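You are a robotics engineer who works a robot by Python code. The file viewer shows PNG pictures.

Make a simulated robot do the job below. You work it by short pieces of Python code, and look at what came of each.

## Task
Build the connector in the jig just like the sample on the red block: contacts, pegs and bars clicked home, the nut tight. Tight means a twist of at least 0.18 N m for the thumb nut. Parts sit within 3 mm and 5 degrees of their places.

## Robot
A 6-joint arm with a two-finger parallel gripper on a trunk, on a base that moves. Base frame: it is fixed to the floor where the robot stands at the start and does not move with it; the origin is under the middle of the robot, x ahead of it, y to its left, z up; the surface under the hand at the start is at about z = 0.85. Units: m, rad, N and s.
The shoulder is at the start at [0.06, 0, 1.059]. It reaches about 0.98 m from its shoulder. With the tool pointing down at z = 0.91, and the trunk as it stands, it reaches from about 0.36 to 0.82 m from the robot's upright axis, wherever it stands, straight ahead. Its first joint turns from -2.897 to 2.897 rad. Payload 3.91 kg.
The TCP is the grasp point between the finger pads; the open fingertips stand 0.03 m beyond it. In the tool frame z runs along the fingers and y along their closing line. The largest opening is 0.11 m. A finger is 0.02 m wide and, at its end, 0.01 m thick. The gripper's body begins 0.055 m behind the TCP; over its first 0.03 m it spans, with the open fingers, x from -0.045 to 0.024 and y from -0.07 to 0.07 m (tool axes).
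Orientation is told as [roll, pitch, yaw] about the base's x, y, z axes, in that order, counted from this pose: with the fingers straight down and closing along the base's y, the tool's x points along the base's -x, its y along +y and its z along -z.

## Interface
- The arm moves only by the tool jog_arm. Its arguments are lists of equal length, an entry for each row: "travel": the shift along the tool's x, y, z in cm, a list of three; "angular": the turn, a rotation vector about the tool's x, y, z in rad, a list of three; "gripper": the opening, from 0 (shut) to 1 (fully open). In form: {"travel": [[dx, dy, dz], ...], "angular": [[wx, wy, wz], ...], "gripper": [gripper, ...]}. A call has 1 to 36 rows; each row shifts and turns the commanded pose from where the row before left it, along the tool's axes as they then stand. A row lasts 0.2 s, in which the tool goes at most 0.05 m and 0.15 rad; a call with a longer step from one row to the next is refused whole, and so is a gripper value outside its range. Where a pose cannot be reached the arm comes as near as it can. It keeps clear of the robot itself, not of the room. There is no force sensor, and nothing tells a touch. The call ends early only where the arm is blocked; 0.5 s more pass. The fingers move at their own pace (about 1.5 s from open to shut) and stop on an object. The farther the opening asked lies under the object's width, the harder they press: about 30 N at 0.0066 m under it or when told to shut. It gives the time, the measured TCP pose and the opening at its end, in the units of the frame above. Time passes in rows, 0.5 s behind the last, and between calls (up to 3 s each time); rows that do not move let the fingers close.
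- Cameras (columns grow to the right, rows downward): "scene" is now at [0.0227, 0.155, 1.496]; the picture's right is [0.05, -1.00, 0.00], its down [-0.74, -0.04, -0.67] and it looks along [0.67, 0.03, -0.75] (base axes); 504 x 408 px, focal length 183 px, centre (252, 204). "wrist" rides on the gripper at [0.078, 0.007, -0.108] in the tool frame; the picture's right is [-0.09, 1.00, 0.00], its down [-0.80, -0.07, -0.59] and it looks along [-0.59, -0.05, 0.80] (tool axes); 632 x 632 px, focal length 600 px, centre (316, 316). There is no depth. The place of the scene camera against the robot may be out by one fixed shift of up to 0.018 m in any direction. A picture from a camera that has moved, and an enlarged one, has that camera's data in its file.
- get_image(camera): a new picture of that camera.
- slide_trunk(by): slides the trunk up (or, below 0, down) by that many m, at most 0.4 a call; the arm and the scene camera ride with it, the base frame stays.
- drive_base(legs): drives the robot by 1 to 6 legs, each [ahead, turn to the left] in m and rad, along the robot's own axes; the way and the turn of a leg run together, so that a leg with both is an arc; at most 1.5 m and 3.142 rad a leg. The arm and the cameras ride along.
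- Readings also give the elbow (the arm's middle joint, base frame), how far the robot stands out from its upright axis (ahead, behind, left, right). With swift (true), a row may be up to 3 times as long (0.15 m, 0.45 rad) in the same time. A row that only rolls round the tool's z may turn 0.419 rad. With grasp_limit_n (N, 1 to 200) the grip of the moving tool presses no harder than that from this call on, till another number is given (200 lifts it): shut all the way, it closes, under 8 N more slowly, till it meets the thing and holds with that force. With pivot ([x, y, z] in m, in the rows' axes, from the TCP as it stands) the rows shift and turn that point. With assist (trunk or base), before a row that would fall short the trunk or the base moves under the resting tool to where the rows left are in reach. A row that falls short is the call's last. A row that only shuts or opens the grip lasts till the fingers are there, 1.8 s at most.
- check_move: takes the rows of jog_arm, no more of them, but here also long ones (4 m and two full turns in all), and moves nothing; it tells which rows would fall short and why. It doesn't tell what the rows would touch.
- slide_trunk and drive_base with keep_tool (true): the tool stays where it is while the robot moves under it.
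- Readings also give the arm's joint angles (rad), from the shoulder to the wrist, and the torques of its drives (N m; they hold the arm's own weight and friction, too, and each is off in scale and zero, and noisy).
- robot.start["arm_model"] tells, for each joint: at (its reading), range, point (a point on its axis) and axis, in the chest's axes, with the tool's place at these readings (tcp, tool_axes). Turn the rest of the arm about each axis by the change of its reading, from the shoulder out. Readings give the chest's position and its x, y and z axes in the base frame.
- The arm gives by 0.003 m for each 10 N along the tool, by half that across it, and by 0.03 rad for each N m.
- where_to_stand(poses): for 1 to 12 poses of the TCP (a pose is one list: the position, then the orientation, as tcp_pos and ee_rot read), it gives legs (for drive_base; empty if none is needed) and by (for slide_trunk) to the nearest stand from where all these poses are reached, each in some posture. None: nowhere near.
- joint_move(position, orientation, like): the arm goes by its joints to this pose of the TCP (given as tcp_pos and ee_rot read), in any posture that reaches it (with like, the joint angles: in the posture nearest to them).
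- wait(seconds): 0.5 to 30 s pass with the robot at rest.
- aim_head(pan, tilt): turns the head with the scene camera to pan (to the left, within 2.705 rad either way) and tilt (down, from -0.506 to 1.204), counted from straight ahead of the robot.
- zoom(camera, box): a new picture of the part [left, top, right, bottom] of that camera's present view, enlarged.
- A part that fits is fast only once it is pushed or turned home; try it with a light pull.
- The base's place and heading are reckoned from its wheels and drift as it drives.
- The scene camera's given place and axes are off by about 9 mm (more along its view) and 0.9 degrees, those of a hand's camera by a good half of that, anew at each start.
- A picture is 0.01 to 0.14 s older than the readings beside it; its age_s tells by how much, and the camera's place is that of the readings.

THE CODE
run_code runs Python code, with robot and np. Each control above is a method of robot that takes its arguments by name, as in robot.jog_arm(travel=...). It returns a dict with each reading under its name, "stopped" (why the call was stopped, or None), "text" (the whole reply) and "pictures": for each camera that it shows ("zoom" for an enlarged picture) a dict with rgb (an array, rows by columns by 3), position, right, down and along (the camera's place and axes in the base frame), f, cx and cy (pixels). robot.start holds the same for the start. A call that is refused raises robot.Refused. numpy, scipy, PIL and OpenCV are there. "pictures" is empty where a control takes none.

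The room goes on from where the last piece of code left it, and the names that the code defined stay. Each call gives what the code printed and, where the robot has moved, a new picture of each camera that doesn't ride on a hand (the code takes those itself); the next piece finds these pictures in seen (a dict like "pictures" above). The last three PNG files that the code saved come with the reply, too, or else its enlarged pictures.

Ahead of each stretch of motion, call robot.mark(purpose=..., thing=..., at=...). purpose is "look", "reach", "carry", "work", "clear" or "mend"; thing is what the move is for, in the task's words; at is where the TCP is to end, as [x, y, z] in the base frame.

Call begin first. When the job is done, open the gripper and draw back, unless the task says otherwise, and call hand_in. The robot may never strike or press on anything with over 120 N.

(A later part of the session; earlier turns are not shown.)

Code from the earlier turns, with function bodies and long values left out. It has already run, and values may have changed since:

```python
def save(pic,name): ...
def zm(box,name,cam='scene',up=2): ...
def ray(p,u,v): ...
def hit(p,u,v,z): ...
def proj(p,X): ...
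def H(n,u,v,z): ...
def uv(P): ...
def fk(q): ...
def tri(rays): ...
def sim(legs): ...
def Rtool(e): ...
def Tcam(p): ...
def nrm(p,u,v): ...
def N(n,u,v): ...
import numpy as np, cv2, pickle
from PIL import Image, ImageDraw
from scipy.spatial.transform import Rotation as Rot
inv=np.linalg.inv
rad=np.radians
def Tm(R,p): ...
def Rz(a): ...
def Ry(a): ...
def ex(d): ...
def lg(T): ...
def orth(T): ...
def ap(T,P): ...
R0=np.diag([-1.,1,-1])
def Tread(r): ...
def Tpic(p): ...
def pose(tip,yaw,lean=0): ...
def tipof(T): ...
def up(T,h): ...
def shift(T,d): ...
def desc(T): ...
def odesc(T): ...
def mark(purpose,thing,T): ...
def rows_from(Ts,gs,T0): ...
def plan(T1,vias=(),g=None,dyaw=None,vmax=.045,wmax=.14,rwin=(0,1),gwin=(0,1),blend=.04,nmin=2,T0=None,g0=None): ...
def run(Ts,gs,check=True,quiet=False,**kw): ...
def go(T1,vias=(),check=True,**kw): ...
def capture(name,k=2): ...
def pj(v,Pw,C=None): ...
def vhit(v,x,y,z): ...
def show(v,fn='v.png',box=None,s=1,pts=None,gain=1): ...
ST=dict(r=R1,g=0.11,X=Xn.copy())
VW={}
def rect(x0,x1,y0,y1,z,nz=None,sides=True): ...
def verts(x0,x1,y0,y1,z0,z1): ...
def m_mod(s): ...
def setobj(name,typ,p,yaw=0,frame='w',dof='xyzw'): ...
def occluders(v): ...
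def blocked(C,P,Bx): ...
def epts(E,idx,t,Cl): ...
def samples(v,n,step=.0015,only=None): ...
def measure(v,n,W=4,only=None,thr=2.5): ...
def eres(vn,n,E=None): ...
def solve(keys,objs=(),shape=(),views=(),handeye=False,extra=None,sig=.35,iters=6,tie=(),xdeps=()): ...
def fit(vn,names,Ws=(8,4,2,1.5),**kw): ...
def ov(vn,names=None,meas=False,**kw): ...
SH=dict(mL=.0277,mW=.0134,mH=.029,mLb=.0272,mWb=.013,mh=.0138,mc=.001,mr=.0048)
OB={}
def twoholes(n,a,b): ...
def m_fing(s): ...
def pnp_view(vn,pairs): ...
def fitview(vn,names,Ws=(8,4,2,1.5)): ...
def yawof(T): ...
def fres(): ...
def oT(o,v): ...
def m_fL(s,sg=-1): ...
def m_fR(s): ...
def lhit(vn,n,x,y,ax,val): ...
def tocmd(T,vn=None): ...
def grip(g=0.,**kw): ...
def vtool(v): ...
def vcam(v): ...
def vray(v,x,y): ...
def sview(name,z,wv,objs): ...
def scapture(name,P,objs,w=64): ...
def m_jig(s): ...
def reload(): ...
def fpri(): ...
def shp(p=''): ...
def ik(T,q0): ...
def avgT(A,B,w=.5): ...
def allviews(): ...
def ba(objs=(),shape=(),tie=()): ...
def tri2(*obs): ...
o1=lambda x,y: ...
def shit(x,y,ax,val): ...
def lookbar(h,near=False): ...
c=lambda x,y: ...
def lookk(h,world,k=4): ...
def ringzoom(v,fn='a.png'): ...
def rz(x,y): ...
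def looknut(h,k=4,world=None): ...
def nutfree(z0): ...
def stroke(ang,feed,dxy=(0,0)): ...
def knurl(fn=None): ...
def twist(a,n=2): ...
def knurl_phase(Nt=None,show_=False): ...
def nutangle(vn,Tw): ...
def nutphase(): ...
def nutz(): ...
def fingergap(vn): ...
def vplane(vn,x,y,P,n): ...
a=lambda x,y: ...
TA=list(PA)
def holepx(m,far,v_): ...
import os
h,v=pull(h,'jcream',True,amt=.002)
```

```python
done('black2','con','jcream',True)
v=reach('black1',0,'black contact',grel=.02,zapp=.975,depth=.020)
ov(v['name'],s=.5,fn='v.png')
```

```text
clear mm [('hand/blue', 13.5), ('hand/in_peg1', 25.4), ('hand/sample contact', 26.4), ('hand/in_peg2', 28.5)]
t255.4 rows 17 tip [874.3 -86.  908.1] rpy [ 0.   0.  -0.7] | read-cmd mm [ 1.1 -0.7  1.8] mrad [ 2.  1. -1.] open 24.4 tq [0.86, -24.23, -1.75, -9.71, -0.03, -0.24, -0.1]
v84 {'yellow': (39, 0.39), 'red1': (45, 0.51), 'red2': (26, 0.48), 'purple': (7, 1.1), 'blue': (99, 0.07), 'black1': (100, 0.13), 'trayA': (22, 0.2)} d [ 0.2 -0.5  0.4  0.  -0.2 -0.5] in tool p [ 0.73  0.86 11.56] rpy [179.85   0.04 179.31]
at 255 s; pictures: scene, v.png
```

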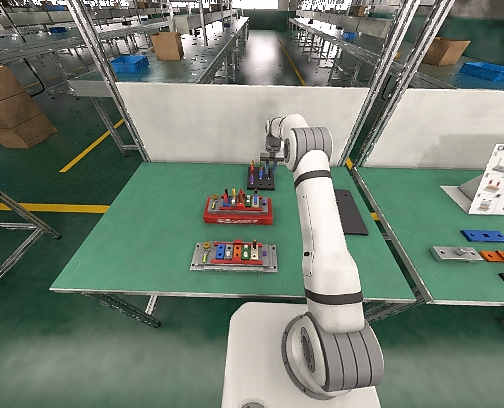

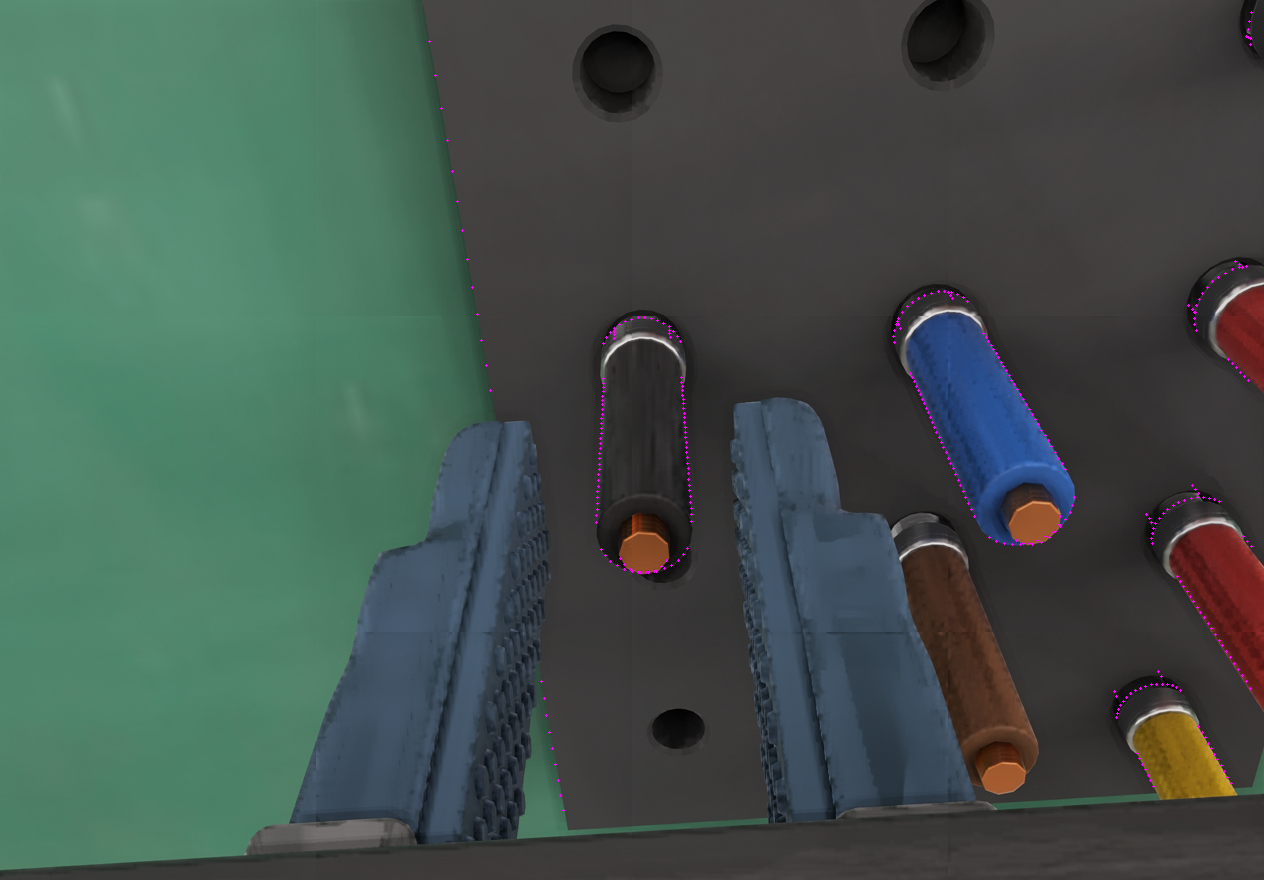

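```python
h,v=take('black1','hcb0','jblue',True,0,[(0,0,.075)],'black contact',hov=.003)
ov(v['name'],s=.5,fn='v.png')
```

```text
in tool p [ 0.73  0.86 11.56] rpy [179.85   0.04 179.31]
t256.2 rows 1 tip [874.3 -86.  908.1] rpy [ 0.   0.  -0.7] | read-cmd mm [ 1.2 -0.6  1.3] mrad [ 2.  1. -1.] open 10.2 tq [0.89, -24.09, -1.73, -10.12, -0.01, -0.16, -0.11]
clear mm [('part/modules', 2.8), ('part/sample', 12.2), ('hand/blue', 20.4), ('part/sample contact', 25.7)]
t260.1 rows 18 tip [460.6 111.  954.4] rpy [ 0.    0.04 -0.7 ] | read-cmd mm [ 0.7 -0.4 -0.2] mrad [ 2.  0. -1.] open 10.2 tq [1.0, -11.97, -1.66, -8.1, -0.06, -0.12, -0.09]
v85 [(176, 0.12), (170, 0.18), (169, 0.07), (115, 0.53), (26, 0.81), {('v85', 'hcb1'): (96, 0.38)}] true-cmd [ 0.28 -0.34  0.86]
  in hand p [ 0.68  0.04 11.56] rpy [180.     0.63 180.  ] | top-hole [ 0.35 -0.35 80.96] tip-hole [ 1.09 -0.14  3.86]
at 260 s; pictures: scene, v.png
```

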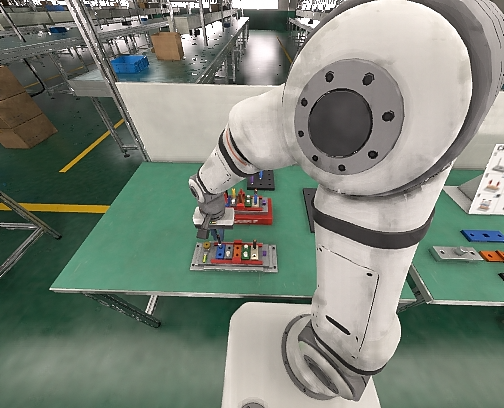

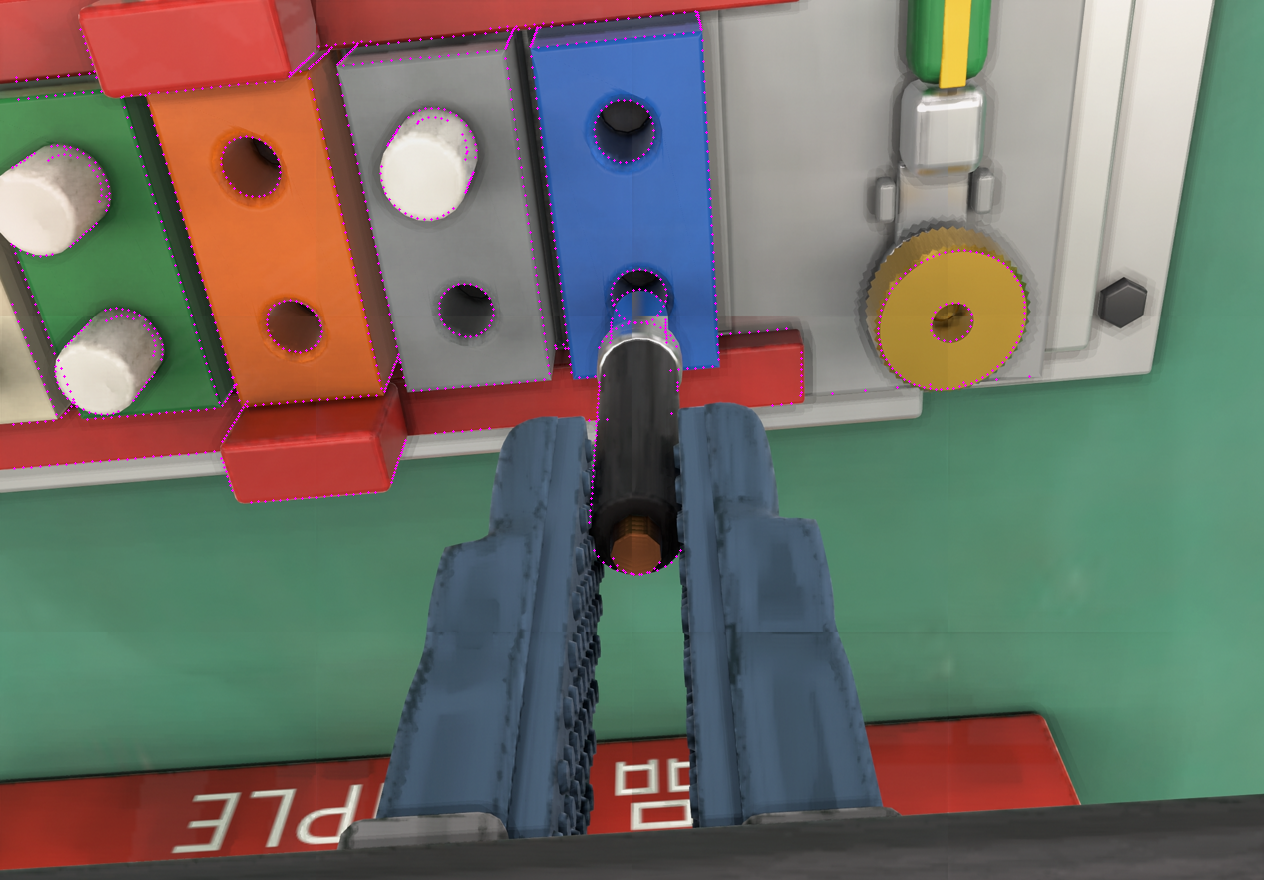

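```python
def fixtilt(h,h0,v):
    T=OB[h]['T'].copy();T[:3,:3]=OB[h0]['T'][:3,:3];OB[h]['T']=T;OB[h]['dof']='xy'
    o=fit(v['name'],[h],(2.5,1.5,1.2),objs=[h],sig=.2);return o
def rep(h,mod,far):
    v=VW[ST['view']];Th=oT(OB[h],v);H0=hole(mod,far);L=SH['cL']
    print('  in hand',odesc(OB[h]['T']),'| top-hole',np.round((Th[:3,3]-H0)*1000,2),'tip-hole',np.round((ap(Th,np.array([0,0,-L]))-H0)*1000,2))
print(fixtilt(h,'hcb0',v));rep(h,'jblue',True)
h,v=enter(h,'jblue',True)
h,v=press(h,'jblue',True,'black contact',over=.0035)
print(height(h,'jblue',True))
ov(v['name'],s=.5,fn='v.png')
```

```text
{('v85', 'hcb1'): (97, 0.41)}
  in hand p [ 0.63  0.11 11.56] rpy [180.     0.04 180.  ] | top-hole [ 0.4  -0.28 80.96] tip-hole [ 0.35 -0.07  3.86]
t261.3 rows 5 tip [460.3 111.1 944.5] rpy [ 0.    0.04 -0.7 ] | read-cmd mm [0.7 1.2 2.7] mrad [ 2.  0. -1.] open 10.2 tq [0.15, -11.69, -1.83, -7.08, -0.06, -0.25, -0.09]
v86 [(174, 0.12), (169, 0.15), (170, 0.11), (100, 0.55), (15, 0.73), {('v86', 'hcb2'): (87, 0.35)}] true-cmd [0.2  0.43 2.1 ]
  in hand p [ 0.63  0.11 11.53] rpy [180.     0.04 180.  ] | top-hole [-0.05  0.58 72.38] tip-hole [-0.03  0.66 -4.72]
t262.7 rows 5 tip [460.3 111.1 925.6] rpy [ 0.    0.04 -0.7 ] | read-cmd mm [0.5 0.2 4.9] mrad [ 2.  0. -1.] open 10.2 tq [0.74, -8.62, -1.73, -4.94, 0.1, -0.54, -0.12]
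v87 [(153, 0.18), (159, 0.19), (171, 0.11), (82, 0.64), {('v87', 'hcb3'): (73, 0.47)}] true-cmd [ 0.46 -0.03  4.73]
  in hand p [ 0.63  0.11 11.49] rpy [180.     0.04 180.  ] | top-hole [ 0.23  0.12 56.17] tip-hole [  0.21   0.23 -20.93]
0.05617026473330522
at 263 s; pictures: scene, v.png
```

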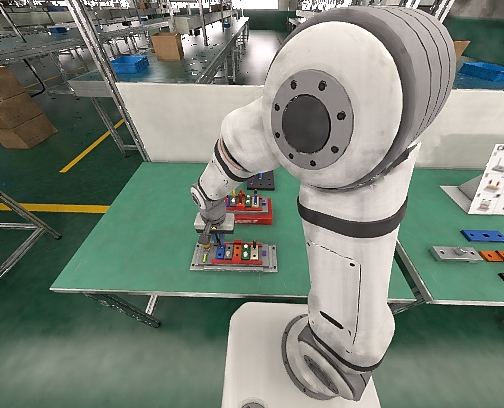

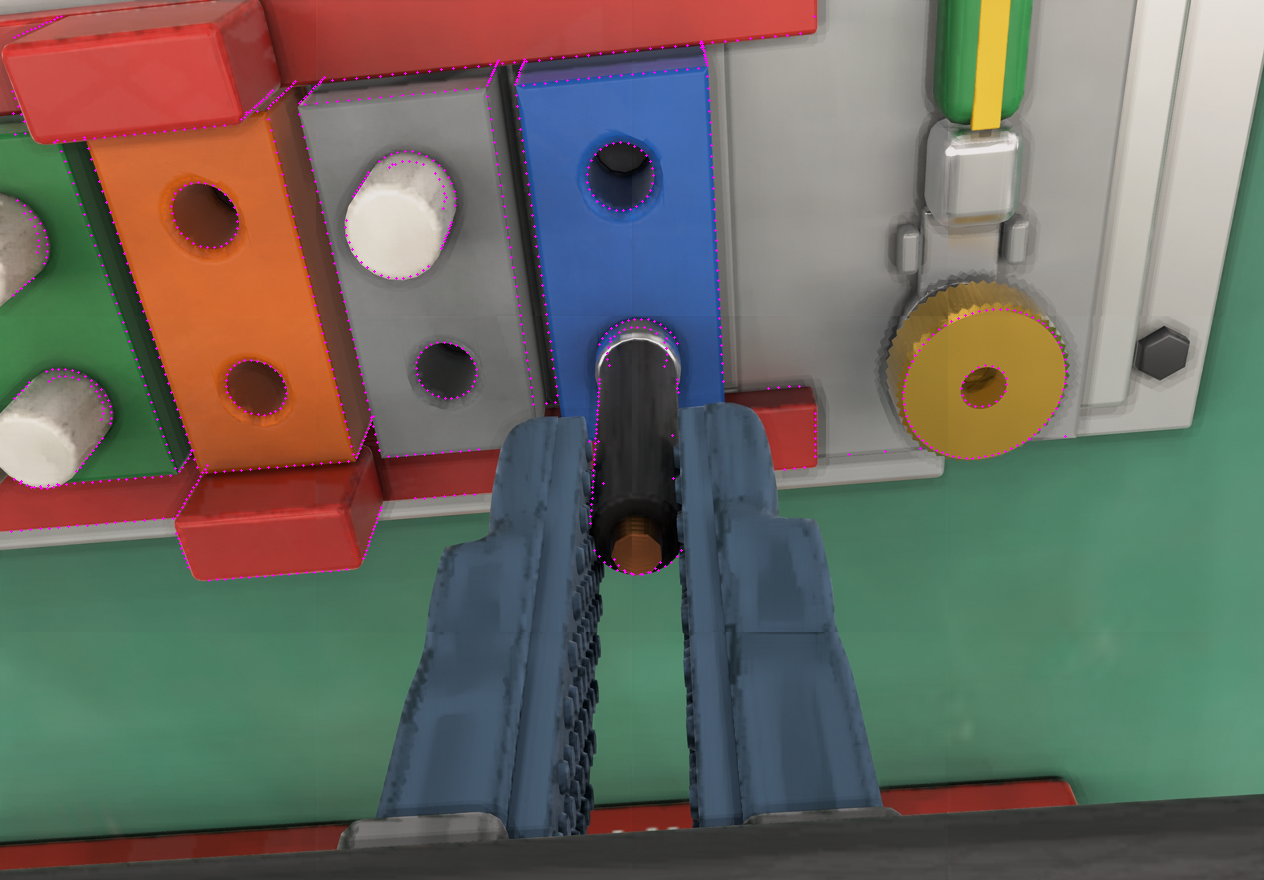

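```python
h,v=pull(h,'jblue',True,amt=.002)
print(height(h,'jblue',True))
ov(v['name'],s=.5,fn='v.png')
```

```text
t263.6 rows 3 tip [460.3 111.1 931.6] rpy [ 0.    0.04 -0.7 ] | read-cmd mm [ 1.  -0.2  0.5] mrad [ 2.  0. -1.] open 10.2 tq [0.95, -14.3, -1.71, -8.9, 0.0, -0.08, -0.12]
v88 [(154, 0.11), (158, 0.16), (170, 0.09), (83, 0.65), (1, 1.1), {('v88', 'hcb4'): (73, 0.47)}] true-cmd [ 0.42 -0.04 -0.45]
  in hand p [ 0.63  0.11 11.49] rpy [180.     0.04 180.  ] | top-hole [ 0.18  0.1  56.92] tip-hole [  0.17   0.26 -20.18]
  pull: rose 0.75 mm; background px [ 0.03 -0.63]
0.056921420967728564
at 264 s; pictures: scene, v.png
```

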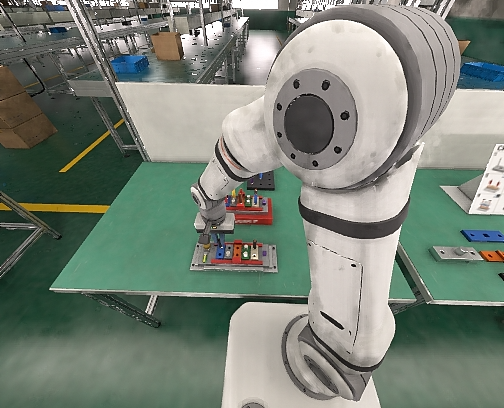

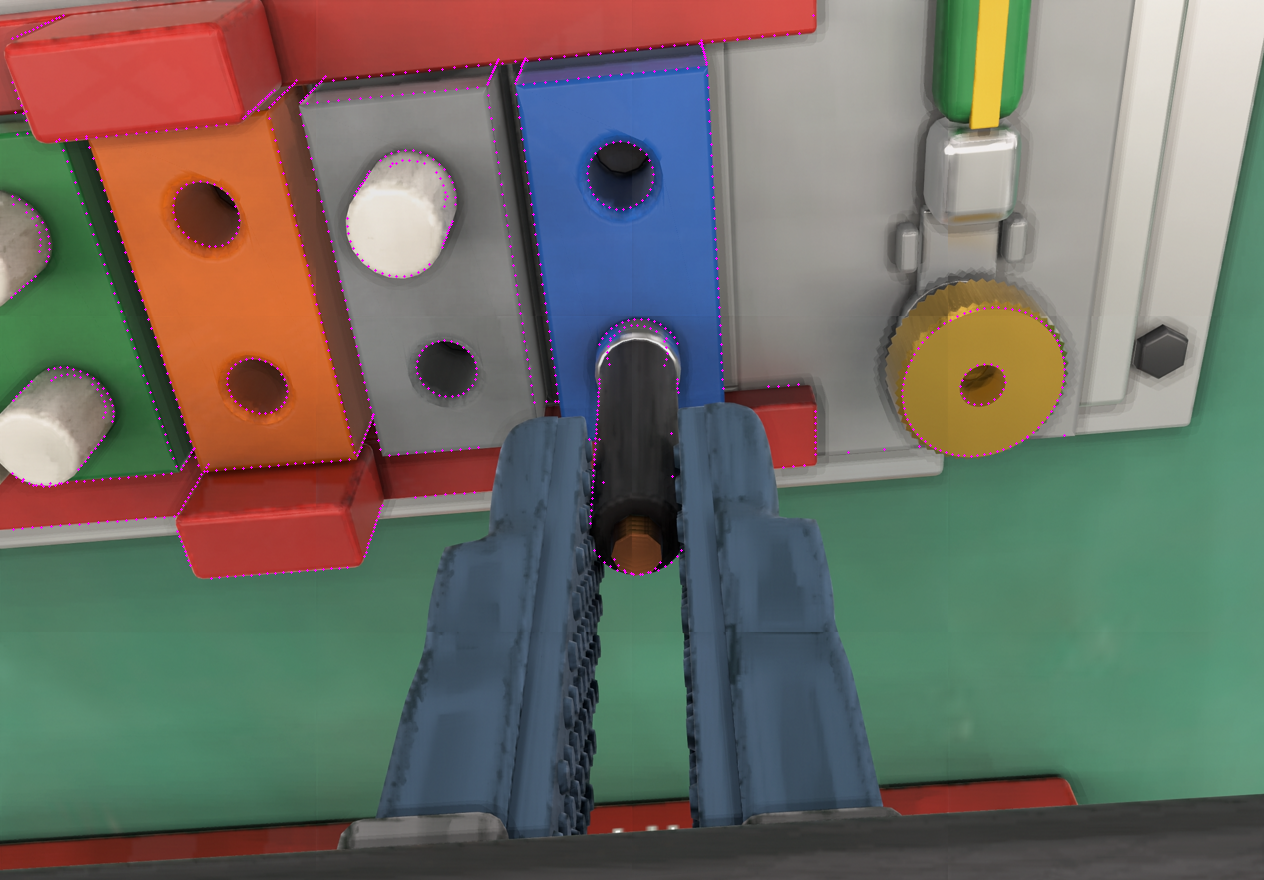

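```python
done('black1','con','jblue',True)
v=reach('red2',0,'red contact',grel=.02,zapp=.975,depth=.020,appvia=[[.8757,.0041,.978]])
ov(v['name'],s=.5,fn='v.png')
```

```text
clear mm [('hand/sample contact', 6.9), ('hand/blue', 13.6), ('hand/red1', 24.6), ('hand/purple', 25.0)]
t267.9 rows 18 tip [875.7   4.1 908.1] rpy [ 0.   0.  -0.7] | read-cmd mm [ 1.1 -0.5  0.6] mrad [ 1. -5. -1.] open 24.1 tq [0.96, -24.89, -1.72, -10.23, -0.02, -0.2, -0.12]
v89 {'yellow': (19, 0.41), 'red1': (82, 0.08), 'red2': (99, 0.1), 'purple': (102, 0.48), 'blue': (89, 0.15), 'trayA': (28, 0.13)} d [-0.5  0.1  0.3  1.   0.1  0.8] in tool p [1.5  0.57 9.89] rpy [-179.97   -0.21  179.18]
at 268 s; pictures: scene, v.png
```

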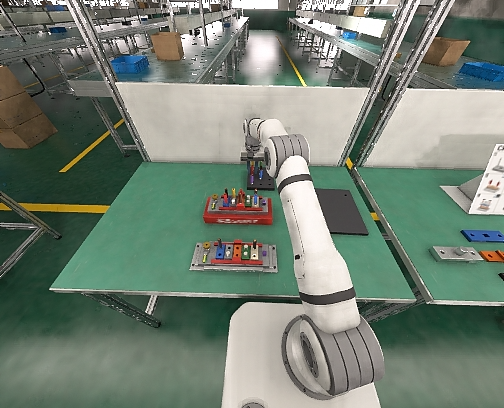

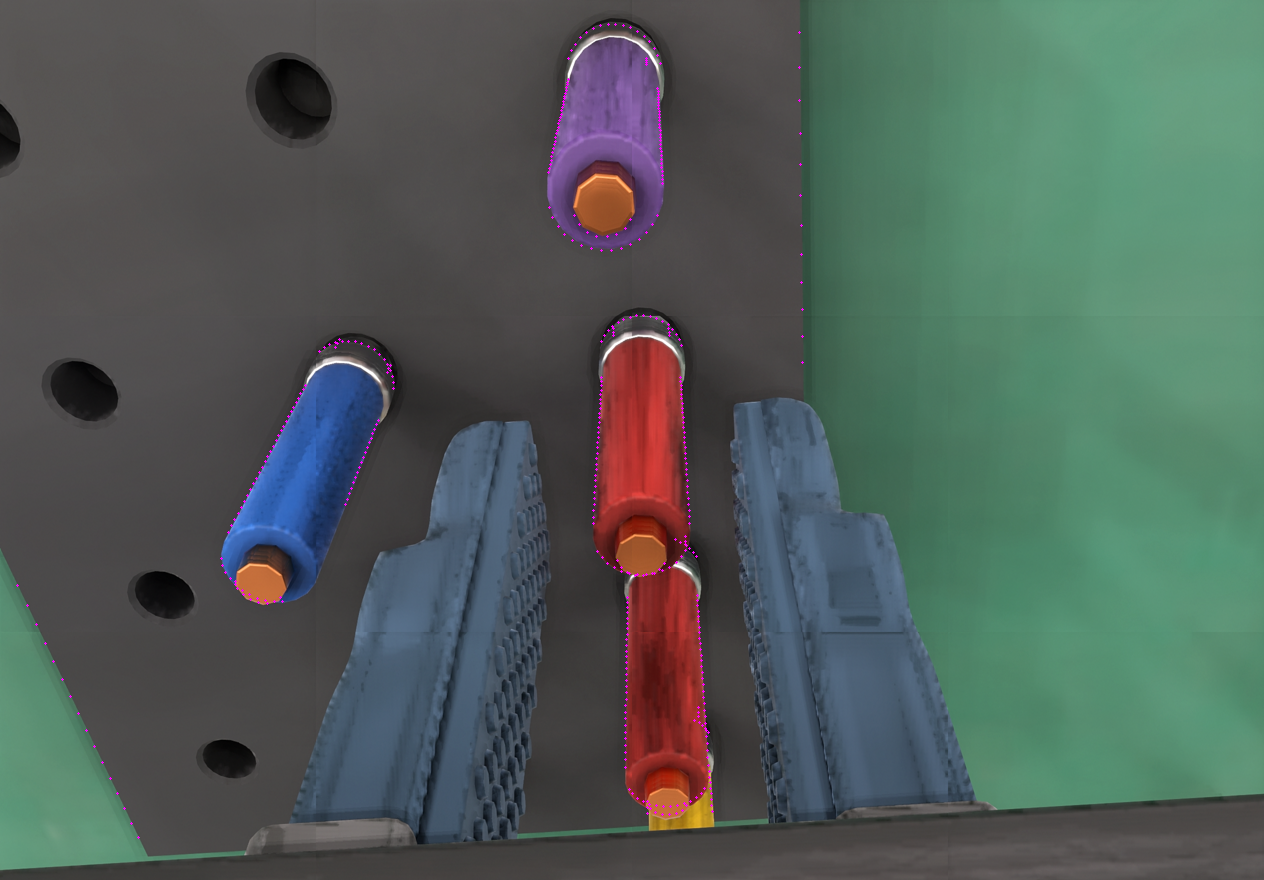

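```python
def plan_take(name,mod,far,vias_fn,hov=.003,verbose=True):
    v=VW[ST['view']];L=SH['cL']
    Th=inv(vtool(v))@OB[name]['T'];y=Th[1,3]
    Th[1,3]=0;Th[:3,:3]=Ry(Rot.from_matrix(Th[:3,:3]@R0.T).as_rotvec()[1])@R0
    Hv=Tm(Rz(rad(-.7)),hole(mod,far)+[0,0,L+hov])@inv(Th);p=tipof(ST['cmd']);q=tipof(Hv)
    Ts,gs=tailed(Hv,vias_fn(p,q),blend=.04,tail=(.003,2),g0=0.,g=0.)
    g_=ST['g'];ST['g']=0.;d=clearance(Ts,gs,skip=[name],part=(Th,L));ST['g']=g_
    c=robot.check_move(**rows_from(Ts,gs,ST['cmd']));print(len(Ts),c['text'][:300])
    return Th,y,Hv,Ts,gs,d
pl=plan_take('red2','jorange',True,lambda p,q:[p+[0,0,.115],[.66,-.078,1.035],[q[0],q[1],1.025]])
z=robot.zoom(camera='scene',box=[180,160,300,280])['pictures']['zoom']
Image.fromarray(np.asarray(z['rgb'])).resize((1008,1008)).save('s.png')
```

```text
clear mm [('part/modules', 3.0), ('part/handleF', 9.2), ('part/in_peg1', 18.4), ('hand/blue', 20.5)]
18 every row is in reach
at 268 s; pictures: scene, s.png
```

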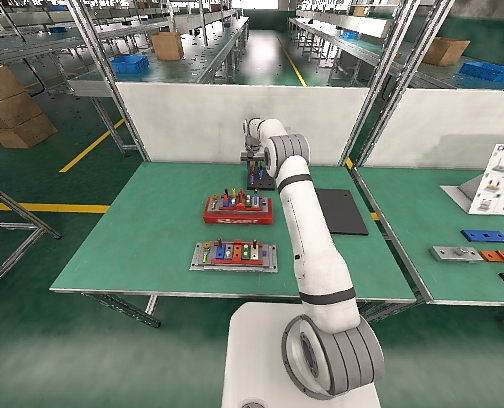

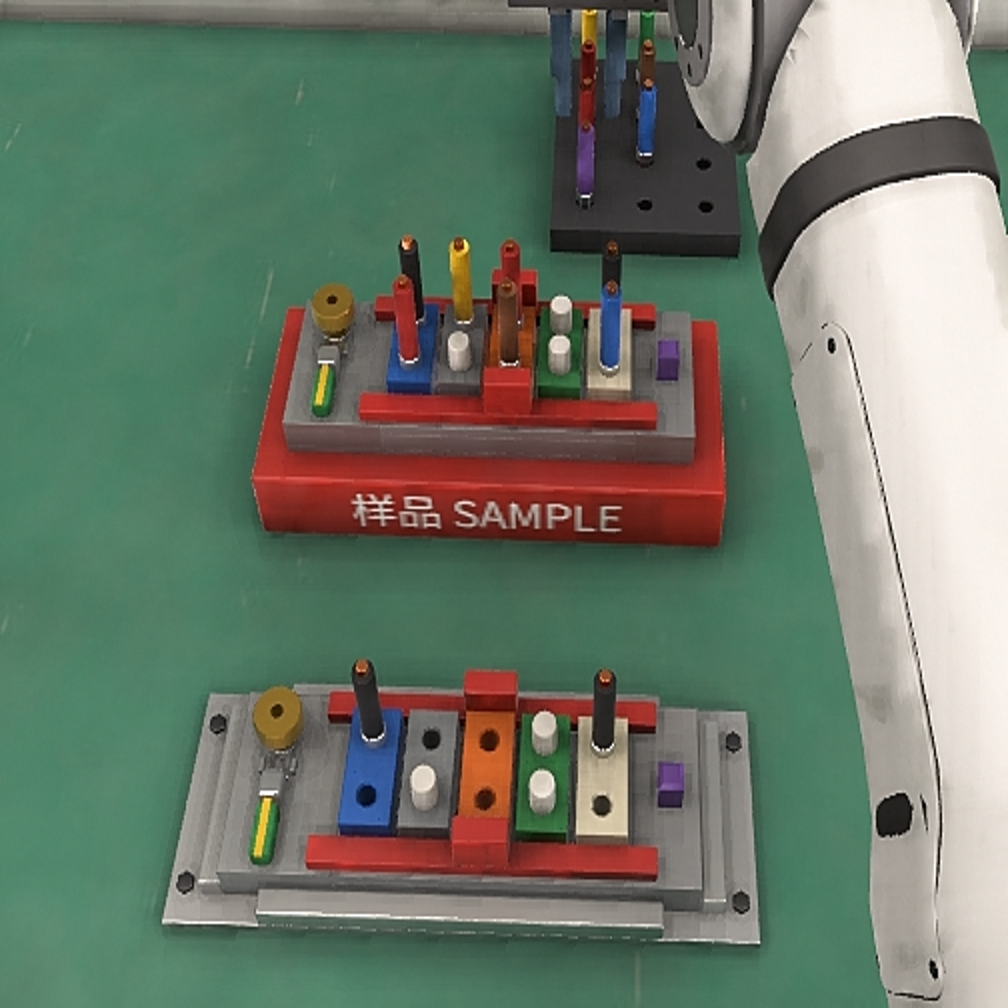

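```python
def take2(name,h,mod,far,pl,what):
    Th,y,Hv,Ts,gs,d=pl;assert d>.0025
    r=centre_grip(y*.85,.0195);assert .008<r['opening']<.0145,r['opening']
    hold(h,'con',Th.copy(),dof='xy');ST['posts'].remove(name)
    gs=[ST['g']]*len(Ts)
    mark('carry',what,up(Hv,-.024));run(Ts,gs)
    return lookp(h,mod,far)
print(ST['g'],ST['cmd'][:3,3])
import dis
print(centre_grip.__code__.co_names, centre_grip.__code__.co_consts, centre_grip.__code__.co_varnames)
s=open('lib4.py').read();i=s.find('def centre_grip');print(s[i:i+900] if i>=0 else 'n/a')
```

```text
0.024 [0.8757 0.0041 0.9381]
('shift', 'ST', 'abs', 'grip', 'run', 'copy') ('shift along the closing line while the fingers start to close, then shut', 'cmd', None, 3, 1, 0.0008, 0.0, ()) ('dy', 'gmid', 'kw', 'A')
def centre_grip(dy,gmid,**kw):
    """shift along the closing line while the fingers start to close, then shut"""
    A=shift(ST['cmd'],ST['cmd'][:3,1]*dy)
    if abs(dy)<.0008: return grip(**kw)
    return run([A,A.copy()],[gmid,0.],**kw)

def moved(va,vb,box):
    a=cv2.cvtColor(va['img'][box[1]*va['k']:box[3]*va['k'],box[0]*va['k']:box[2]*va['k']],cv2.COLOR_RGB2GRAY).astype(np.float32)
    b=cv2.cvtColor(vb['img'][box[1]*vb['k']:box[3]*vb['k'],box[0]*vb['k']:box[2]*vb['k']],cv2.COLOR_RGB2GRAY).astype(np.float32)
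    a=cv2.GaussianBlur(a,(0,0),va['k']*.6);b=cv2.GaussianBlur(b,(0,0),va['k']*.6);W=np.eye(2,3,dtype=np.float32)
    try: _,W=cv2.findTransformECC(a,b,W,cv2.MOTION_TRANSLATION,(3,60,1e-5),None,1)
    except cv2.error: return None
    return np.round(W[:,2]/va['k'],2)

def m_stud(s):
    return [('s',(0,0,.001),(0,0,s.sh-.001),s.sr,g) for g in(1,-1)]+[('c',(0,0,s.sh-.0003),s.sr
at 268 s; pictures: none, as the robot has not moved
```

```python
h,v=take2('red2','hcc0','jorange',True,pl,'red contact')
ov(v['name'],s=.5,fn='v.png')
```

```text
t268.6 rows 1 tip [875.7   4.1 908.1] rpy [ 0.   0.  -0.7] | read-cmd mm [ 1.4 -0.6 -0. ] mrad [ 1. -5. -1.] open 10.2 tq [0.91, -24.21, -1.72, -10.43, -0.02, -0.17, -0.12]
t272.6 rows 18 tip [460.6  50.6 952.8] rpy [ 0.   -0.21 -0.7 ] | read-cmd mm [1.1 1.4 1.6] mrad [ 1. -1. -1.] open 10.2 tq [1.38, -10.02, -1.73, -7.94, 0.01, -0.18, -0.16]
v90 [(131, 0.16), (137, 0.39), (133, 0.21), (152, 0.84), (169, 0.2), {('v90', 'hcc1'): (96, 0.25)}] true-cmd [0.62 0.4  1.11]
  in hand p [1.08 0.06 9.89] rpy [180.    -0.21 180.  ] | top-hole [ 1.01  0.45 81.21] tip-hole [1.14 0.46 4.11]
at 273 s; pictures: scene, v.png
```

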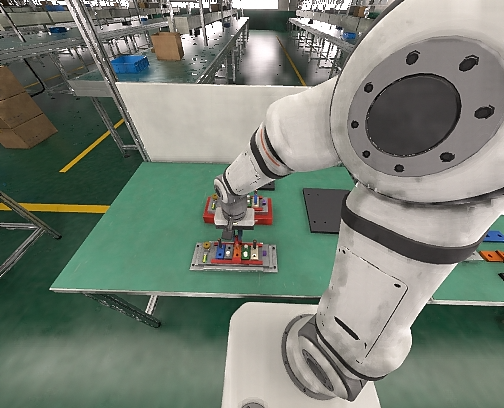

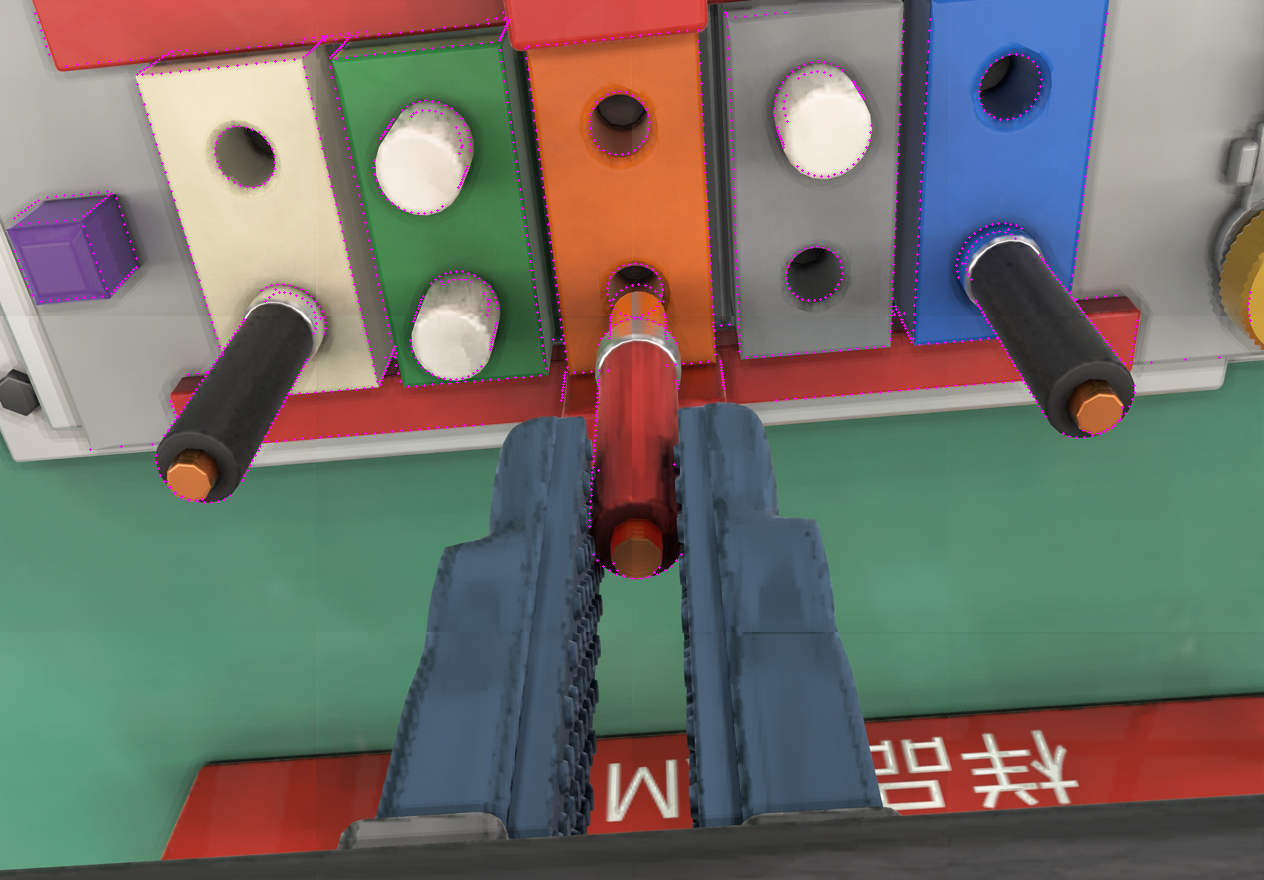

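```python
h,v=enter(h,'jorange',True)
h,v=press(h,'jorange',True,'red contact',over=.0037)
print(height(h,'jorange',True))
ov(v['name'],s=.5,fn='v.png')
```

```text
t273.9 rows 5 tip [459.4  50.1 942.7] rpy [ 0.   -0.21 -0.7 ] | read-cmd mm [ 0.8 -0.1  1.3] mrad [ 1. -1. -1.] open 10.2 tq [1.44, -10.62, -1.67, -6.88, 0.03, -0.21, -0.17]
v91 [(144, 0.2), (162, 0.54), (125, 0.32), (145, 0.75), (170, 0.33), {('v91', 'hcc2'): (86, 0.26)}] true-cmd [0.41 0.23 1.21]
  in hand p [1.08 0.06 9.96] rpy [180.    -0.21 180.  ] | top-hole [-0.33 -0.18 71.14] tip-hole [-0.23 -0.17 -5.96]
t275.1 rows 5 tip [459.4  50.1 924.9] rpy [ 0.   -0.21 -0.7 ] | read-cmd mm [-0.6  0.6  4.5] mrad [ 2. -1. -1.] open 10.2 tq [0.62, -7.2, -1.72, -3.6, -0.07, -0.13, -0.07]
v92 [(163, 0.22), (161, 0.45), (107, 0.61), (138, 1.01), (169, 0.11), {('v92', 'hcc3'): (73, 0.35)}] true-cmd [0.09 0.22 4.72]
  in hand p [1.08 0.06 9.91] rpy [180.    -0.21 180.  ] | top-hole [-0.65 -0.2  56.85] tip-hole [ -0.57  -0.13 -20.25]
0.056854248565599286
at 275 s; pictures: scene, v.png
```

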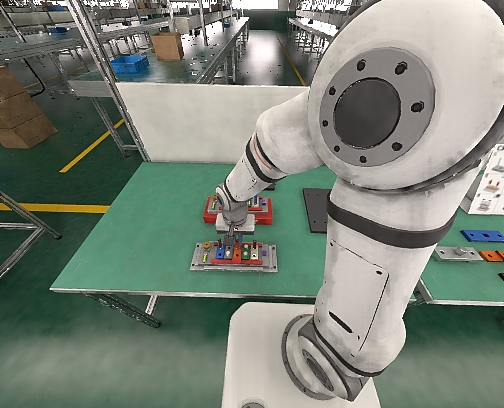

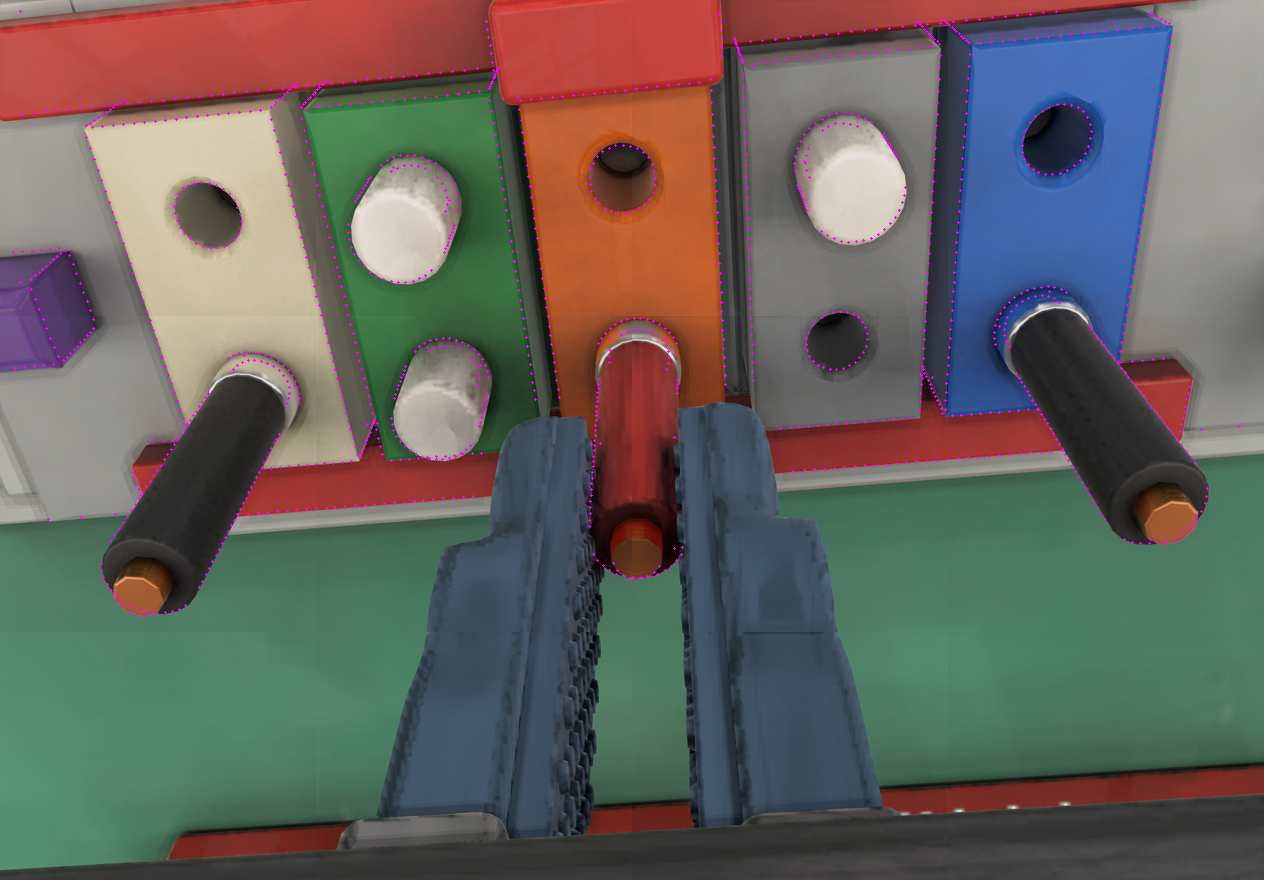

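```python
h,v=pull(h,'jorange',True,amt=.0023)
print(height(h,'jorange',True))
ov(v['name'],s=.5,fn='v.png')
```

```text
t275.9 rows 3 tip [459.4  50.1 931.1] rpy [ 0.   -0.21 -0.7 ] | read-cmd mm [ 0.7  0.5 -0.2] mrad [ 1. -1. -1.] open 10.2 tq [0.59, -12.95, -1.72, -8.51, -0.12, -0.03, -0.06]
v93 [(163, 0.22), (161, 0.46), (110, 0.52), (137, 1.04), (169, 0.14), {('v93', 'hcc4'): (75, 0.36)}] true-cmd [ 0.08  0.32 -0.84]
  in hand p [1.08 0.06 9.91] rpy [180.    -0.21 180.  ] | top-hole [-0.66 -0.07 57.52] tip-hole [ -0.58  -0.13 -19.58]
  pull: rose 0.67 mm; background px [-0.17 -0.6 ]
0.05752179841119798
at 276 s; pictures: scene, v.png
```

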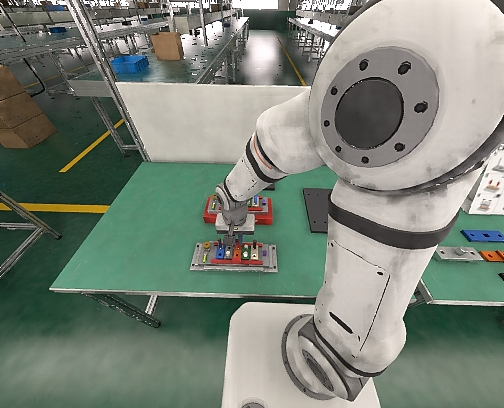

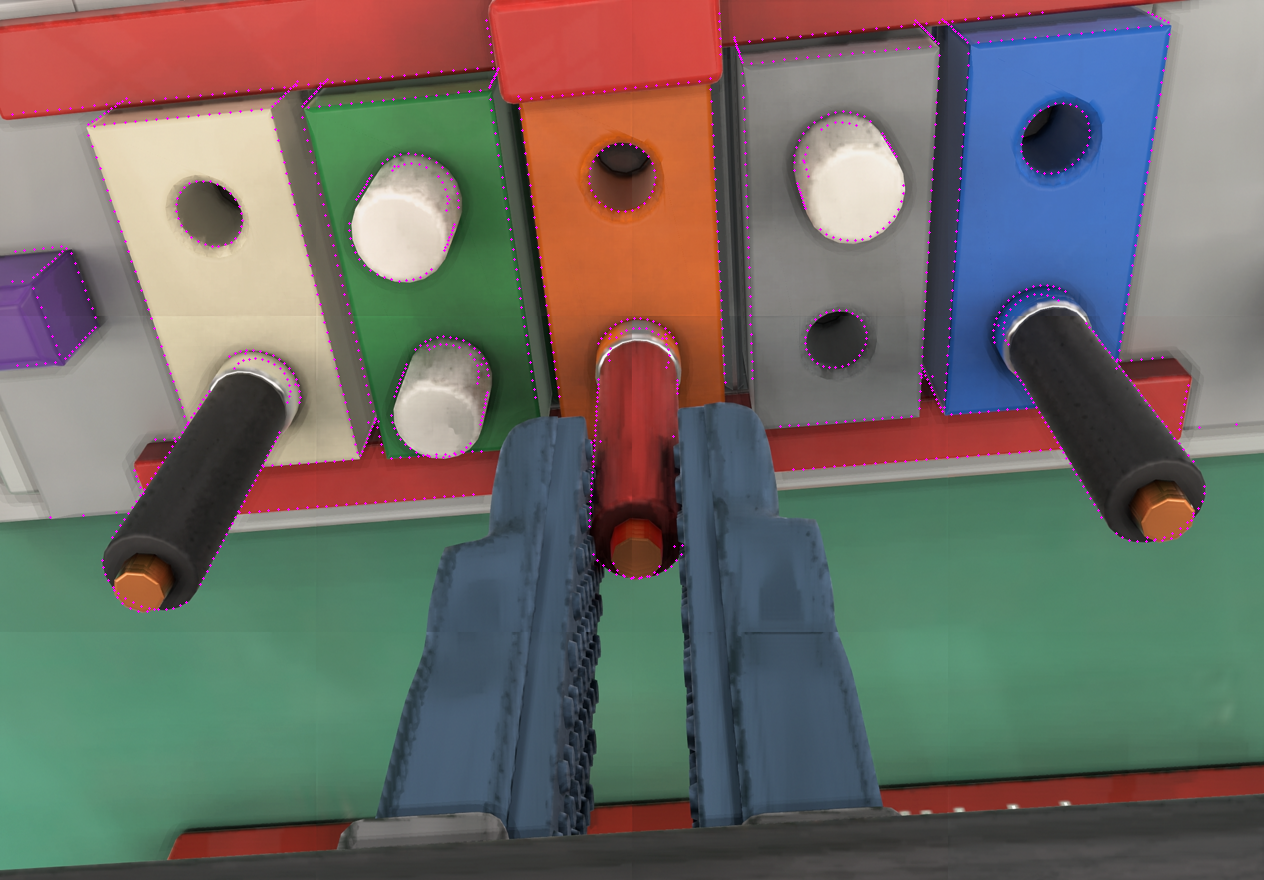

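```python
done('red2','con','jorange',True)
def plan_reach(name,lean,vias_fn,grel=.0195,depth=.020):
    G=pose(OB[name]['T'][:3,3]-[0,0,depth],-.7,lean);p=tipof(ST['cmd']);q=tipof(G)
    Ts,gs=tailed(G,vias_fn(p,q),g0=grel,g=.024,gwin=(.2,.7),rwin=(.15,.8),blend=.035,tail=(.003,2))
    g_=ST['g'];ST['g']=grel;d=clearance(Ts,gs,skip=[name,ST['posts'][-1]]);ST['g']=g_
    return G,Ts,gs,d,grel
def dry(name,lean,rv,mod,far,tv):
    G,Ts,gs,d,grel=plan_reach(name,lean,rv);L=SH['cL']
    Th=inv(G)@OB[name]['T'];Th[1,3]=0;Th[:3,:3]=Ry(Rot.from_matrix(Th[:3,:3]@R0.T).as_rotvec()[1])@R0
    Hv=Tm(Rz(rad(-.7)),hole(mod,far)+[0,0,L+.003])@inv(Th);p=tipof(G);q=tipof(Hv)
    T2,g2=tailed(Hv,tv(p,q),blend=.04,tail=(.003,2),g0=0.,g=0.,T0=G);T2.append(up(Hv,-.028));g2.append(0.)
    g_=ST['g'];ST['g']=0.;clearance(T2[:-1],g2[:-1],skip=[name],part=(Th,L),T0=G);ST['g']=g_
    A=Ts[1::2]+[G]+T2
    c=robot.check_move(**rows_from(A,[.02]*len(A),ST['cmd']))
    W=np.array([T[:3,3]-T[:3,2]*ST.get('wl',.2) for T in Ts+T2])
    print('lean',lean,len(Ts),len(T2),c['text'][:400])
rv=lambda p,q:[[p[0],p[1],1.0],[.66,-.078,1.005],[q[0]-.008,q[1],.972]]
tv=lambda p,q:[p+[0,0,.065],[.82,-.035,1.015],[.66,-.078,1.035],[q[0],q[1],1.035]]
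for ln in (4,6,8,10): dry('red1',ln,rv,'jblue',False,tv)
print(robot.start['arm_model'])
show(v,s=.1,fn='v.png')
```

```text
clear mm [('hand/brown', 13.7), ('hand/sample contact', 24.1), ('hand/yellow', 25.3), ('hand/in_peg1', 25.3)]
clear mm [('part/modules', 2.8), ('part/in_black1', 11.1), ('hand/in_black1', 11.7), ('part/blue', 17.2)]
lean 4 18 21 every row is in reach
clear mm [('hand/brown', 13.8), ('hand/sample contact', 24.2), ('hand/in_peg1', 25.3), ('hand/yellow', 25.3)]
clear mm [('part/modules', 2.8), ('part/in_black1', 11.1), ('hand/in_black1', 11.9), ('part/blue', 17.2)]
lean 6 18 21 every row is in reach
clear mm [('hand/brown', 13.8), ('hand/sample contact', 24.3), ('hand/blue', 25.1), ('hand/in_peg1', 25.3)]
clear mm [('part/modules', 2.8), ('part/in_black1', 11.1), ('hand/in_black1', 12.1), ('part/blue', 17.2)]
lean 8 18 21 every row is in reach
clear mm [('hand/brown', 13.8), ('hand/blue', 24.3), ('hand/sample contact', 24.4), ('hand/in_peg1', 25.3)]
clear mm [('part/modules', 2.8), ('part/in_black1', 11.1), ('hand/in_black1', 12.3), ('part/blue', 17.2)]
lean 10 18 21 every row is in reach
{'at': [0.36303, 0.09599, 0.0, 1.79472, 0.0, 1.2507, -0.36303], 'range': [[-2.86234, 2.86234], [-1.46608, 2.05949], [0.0, 0.0], [0.03491, 2.56563], [-2.86234, 2.86234], [-2.00713, 2.00713], [-3.00197, 3.00197]], 'point': [[0.0599, 0.0, -0.1598], [0.0599, 0.0, 0.0002], [0.0707, -0.0041, 0.1196], [0.1309, -0.027, 0.3947], [0.2471, -0.0711, 0.3933], [0.4703, -0.156, 0.3142], [0.4703, -0.156, 0.2442]], 'axis': [[0.0001, 0.0, -1.0], [0.3552, 0.9348, 0.0], [0.0, 0.0, 0.0], [0.3552, 0.9348, 0.0], [0.8874, -0.3371, -0.3145], [0.3551, 0.9348, 0.0], [0.0001, -0.0001, -1.0]], 'slides': [False, False, False, False, False, False, False], 'tcp': [0.4704, -0.156, 0.1092], 'tool_axes':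 [[-1.0, 0.0, -0.0001], [0.0, 1.0, -0.0001], [0.0001, -0.0001, -1.0]]}
at 276 s; pictures: scene, v.png
```

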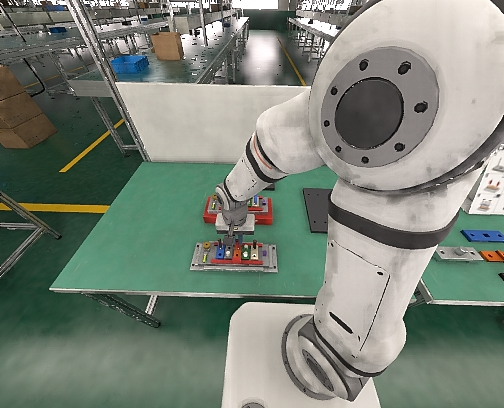

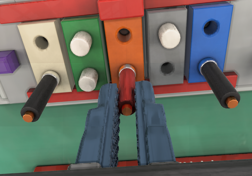

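```python
def reach2(name,pr,what):
    G,Ts,gs,d,grel=pr;assert d>.002
    mark('reach',what,G);run([ST['cmd'].copy()]+Ts,[grel]+gs)
    v=capture(nv(),4);vn=v['name'];near=[n for n in ST['posts'] if n in TA];v['objs']=near+['trayA']
    v['sig']=np.array([.0008]*3+[.0008]*3)
    for W in(4,2.5,1.5,1.2):
        for n in near+['trayA']: measure(v,n,W)
        o=solve([(vn,n) for n in near+['trayA']],views=[vn],sig=.2,iters=3)
    v.pop('sig');o.update(fit(vn,[name],(2,1.5,1.2),objs=[name],sig=.2))
    print(vn,{k[1]:x for k,x in o.items()},'d',np.round(v['d']*1000,1),'in tool',odesc(inv(vtool(v))@OB[name]['T']),odesc(OB[name]['T']));return v
v=reach2('red1',plan_reach('red1',7,rv),'red contact')
pl=plan_take('red1','jblue',False,tv)
ov(v['name'],s=.5,fn='v.png')
```

```text
clear mm [('hand/brown', 13.8), ('hand/sample contact', 24.2), ('hand/in_peg1', 25.3), ('hand/yellow', 25.4)]
t280.5 rows 19 tip [914.9   3.7 908.1] rpy [ 0.  -7.  -0.7] | read-cmd mm [ 0.9 -0.8  1.9] mrad [-2.  3. -3.] open 23.2 tq [0.88, -25.46, -1.72, -10.09, -0.02, -0.36, -0.14]
v94 {'yellow': (56, 0.32), 'red1': (99, 0.08), 'brown': (81, 0.05), 'blue': (99, 0.05), 'trayA': (38, 0.07)} d [ 0.5 -0.2  0.6  0.4 -0.   0.4] in tool p [-2.24  1.35 11.47] rpy [-179.81   -6.88  179.14] p [915.51   3.58 928.11] rpy [0. 0. 0.]
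clear mm [('part/modules', 2.8), ('part/in_black1', 10.7), ('hand/in_black1', 12.6), ('part/blue', 16.7)]
20 every row is in reach
at 281 s; pictures: scene, v.png
```

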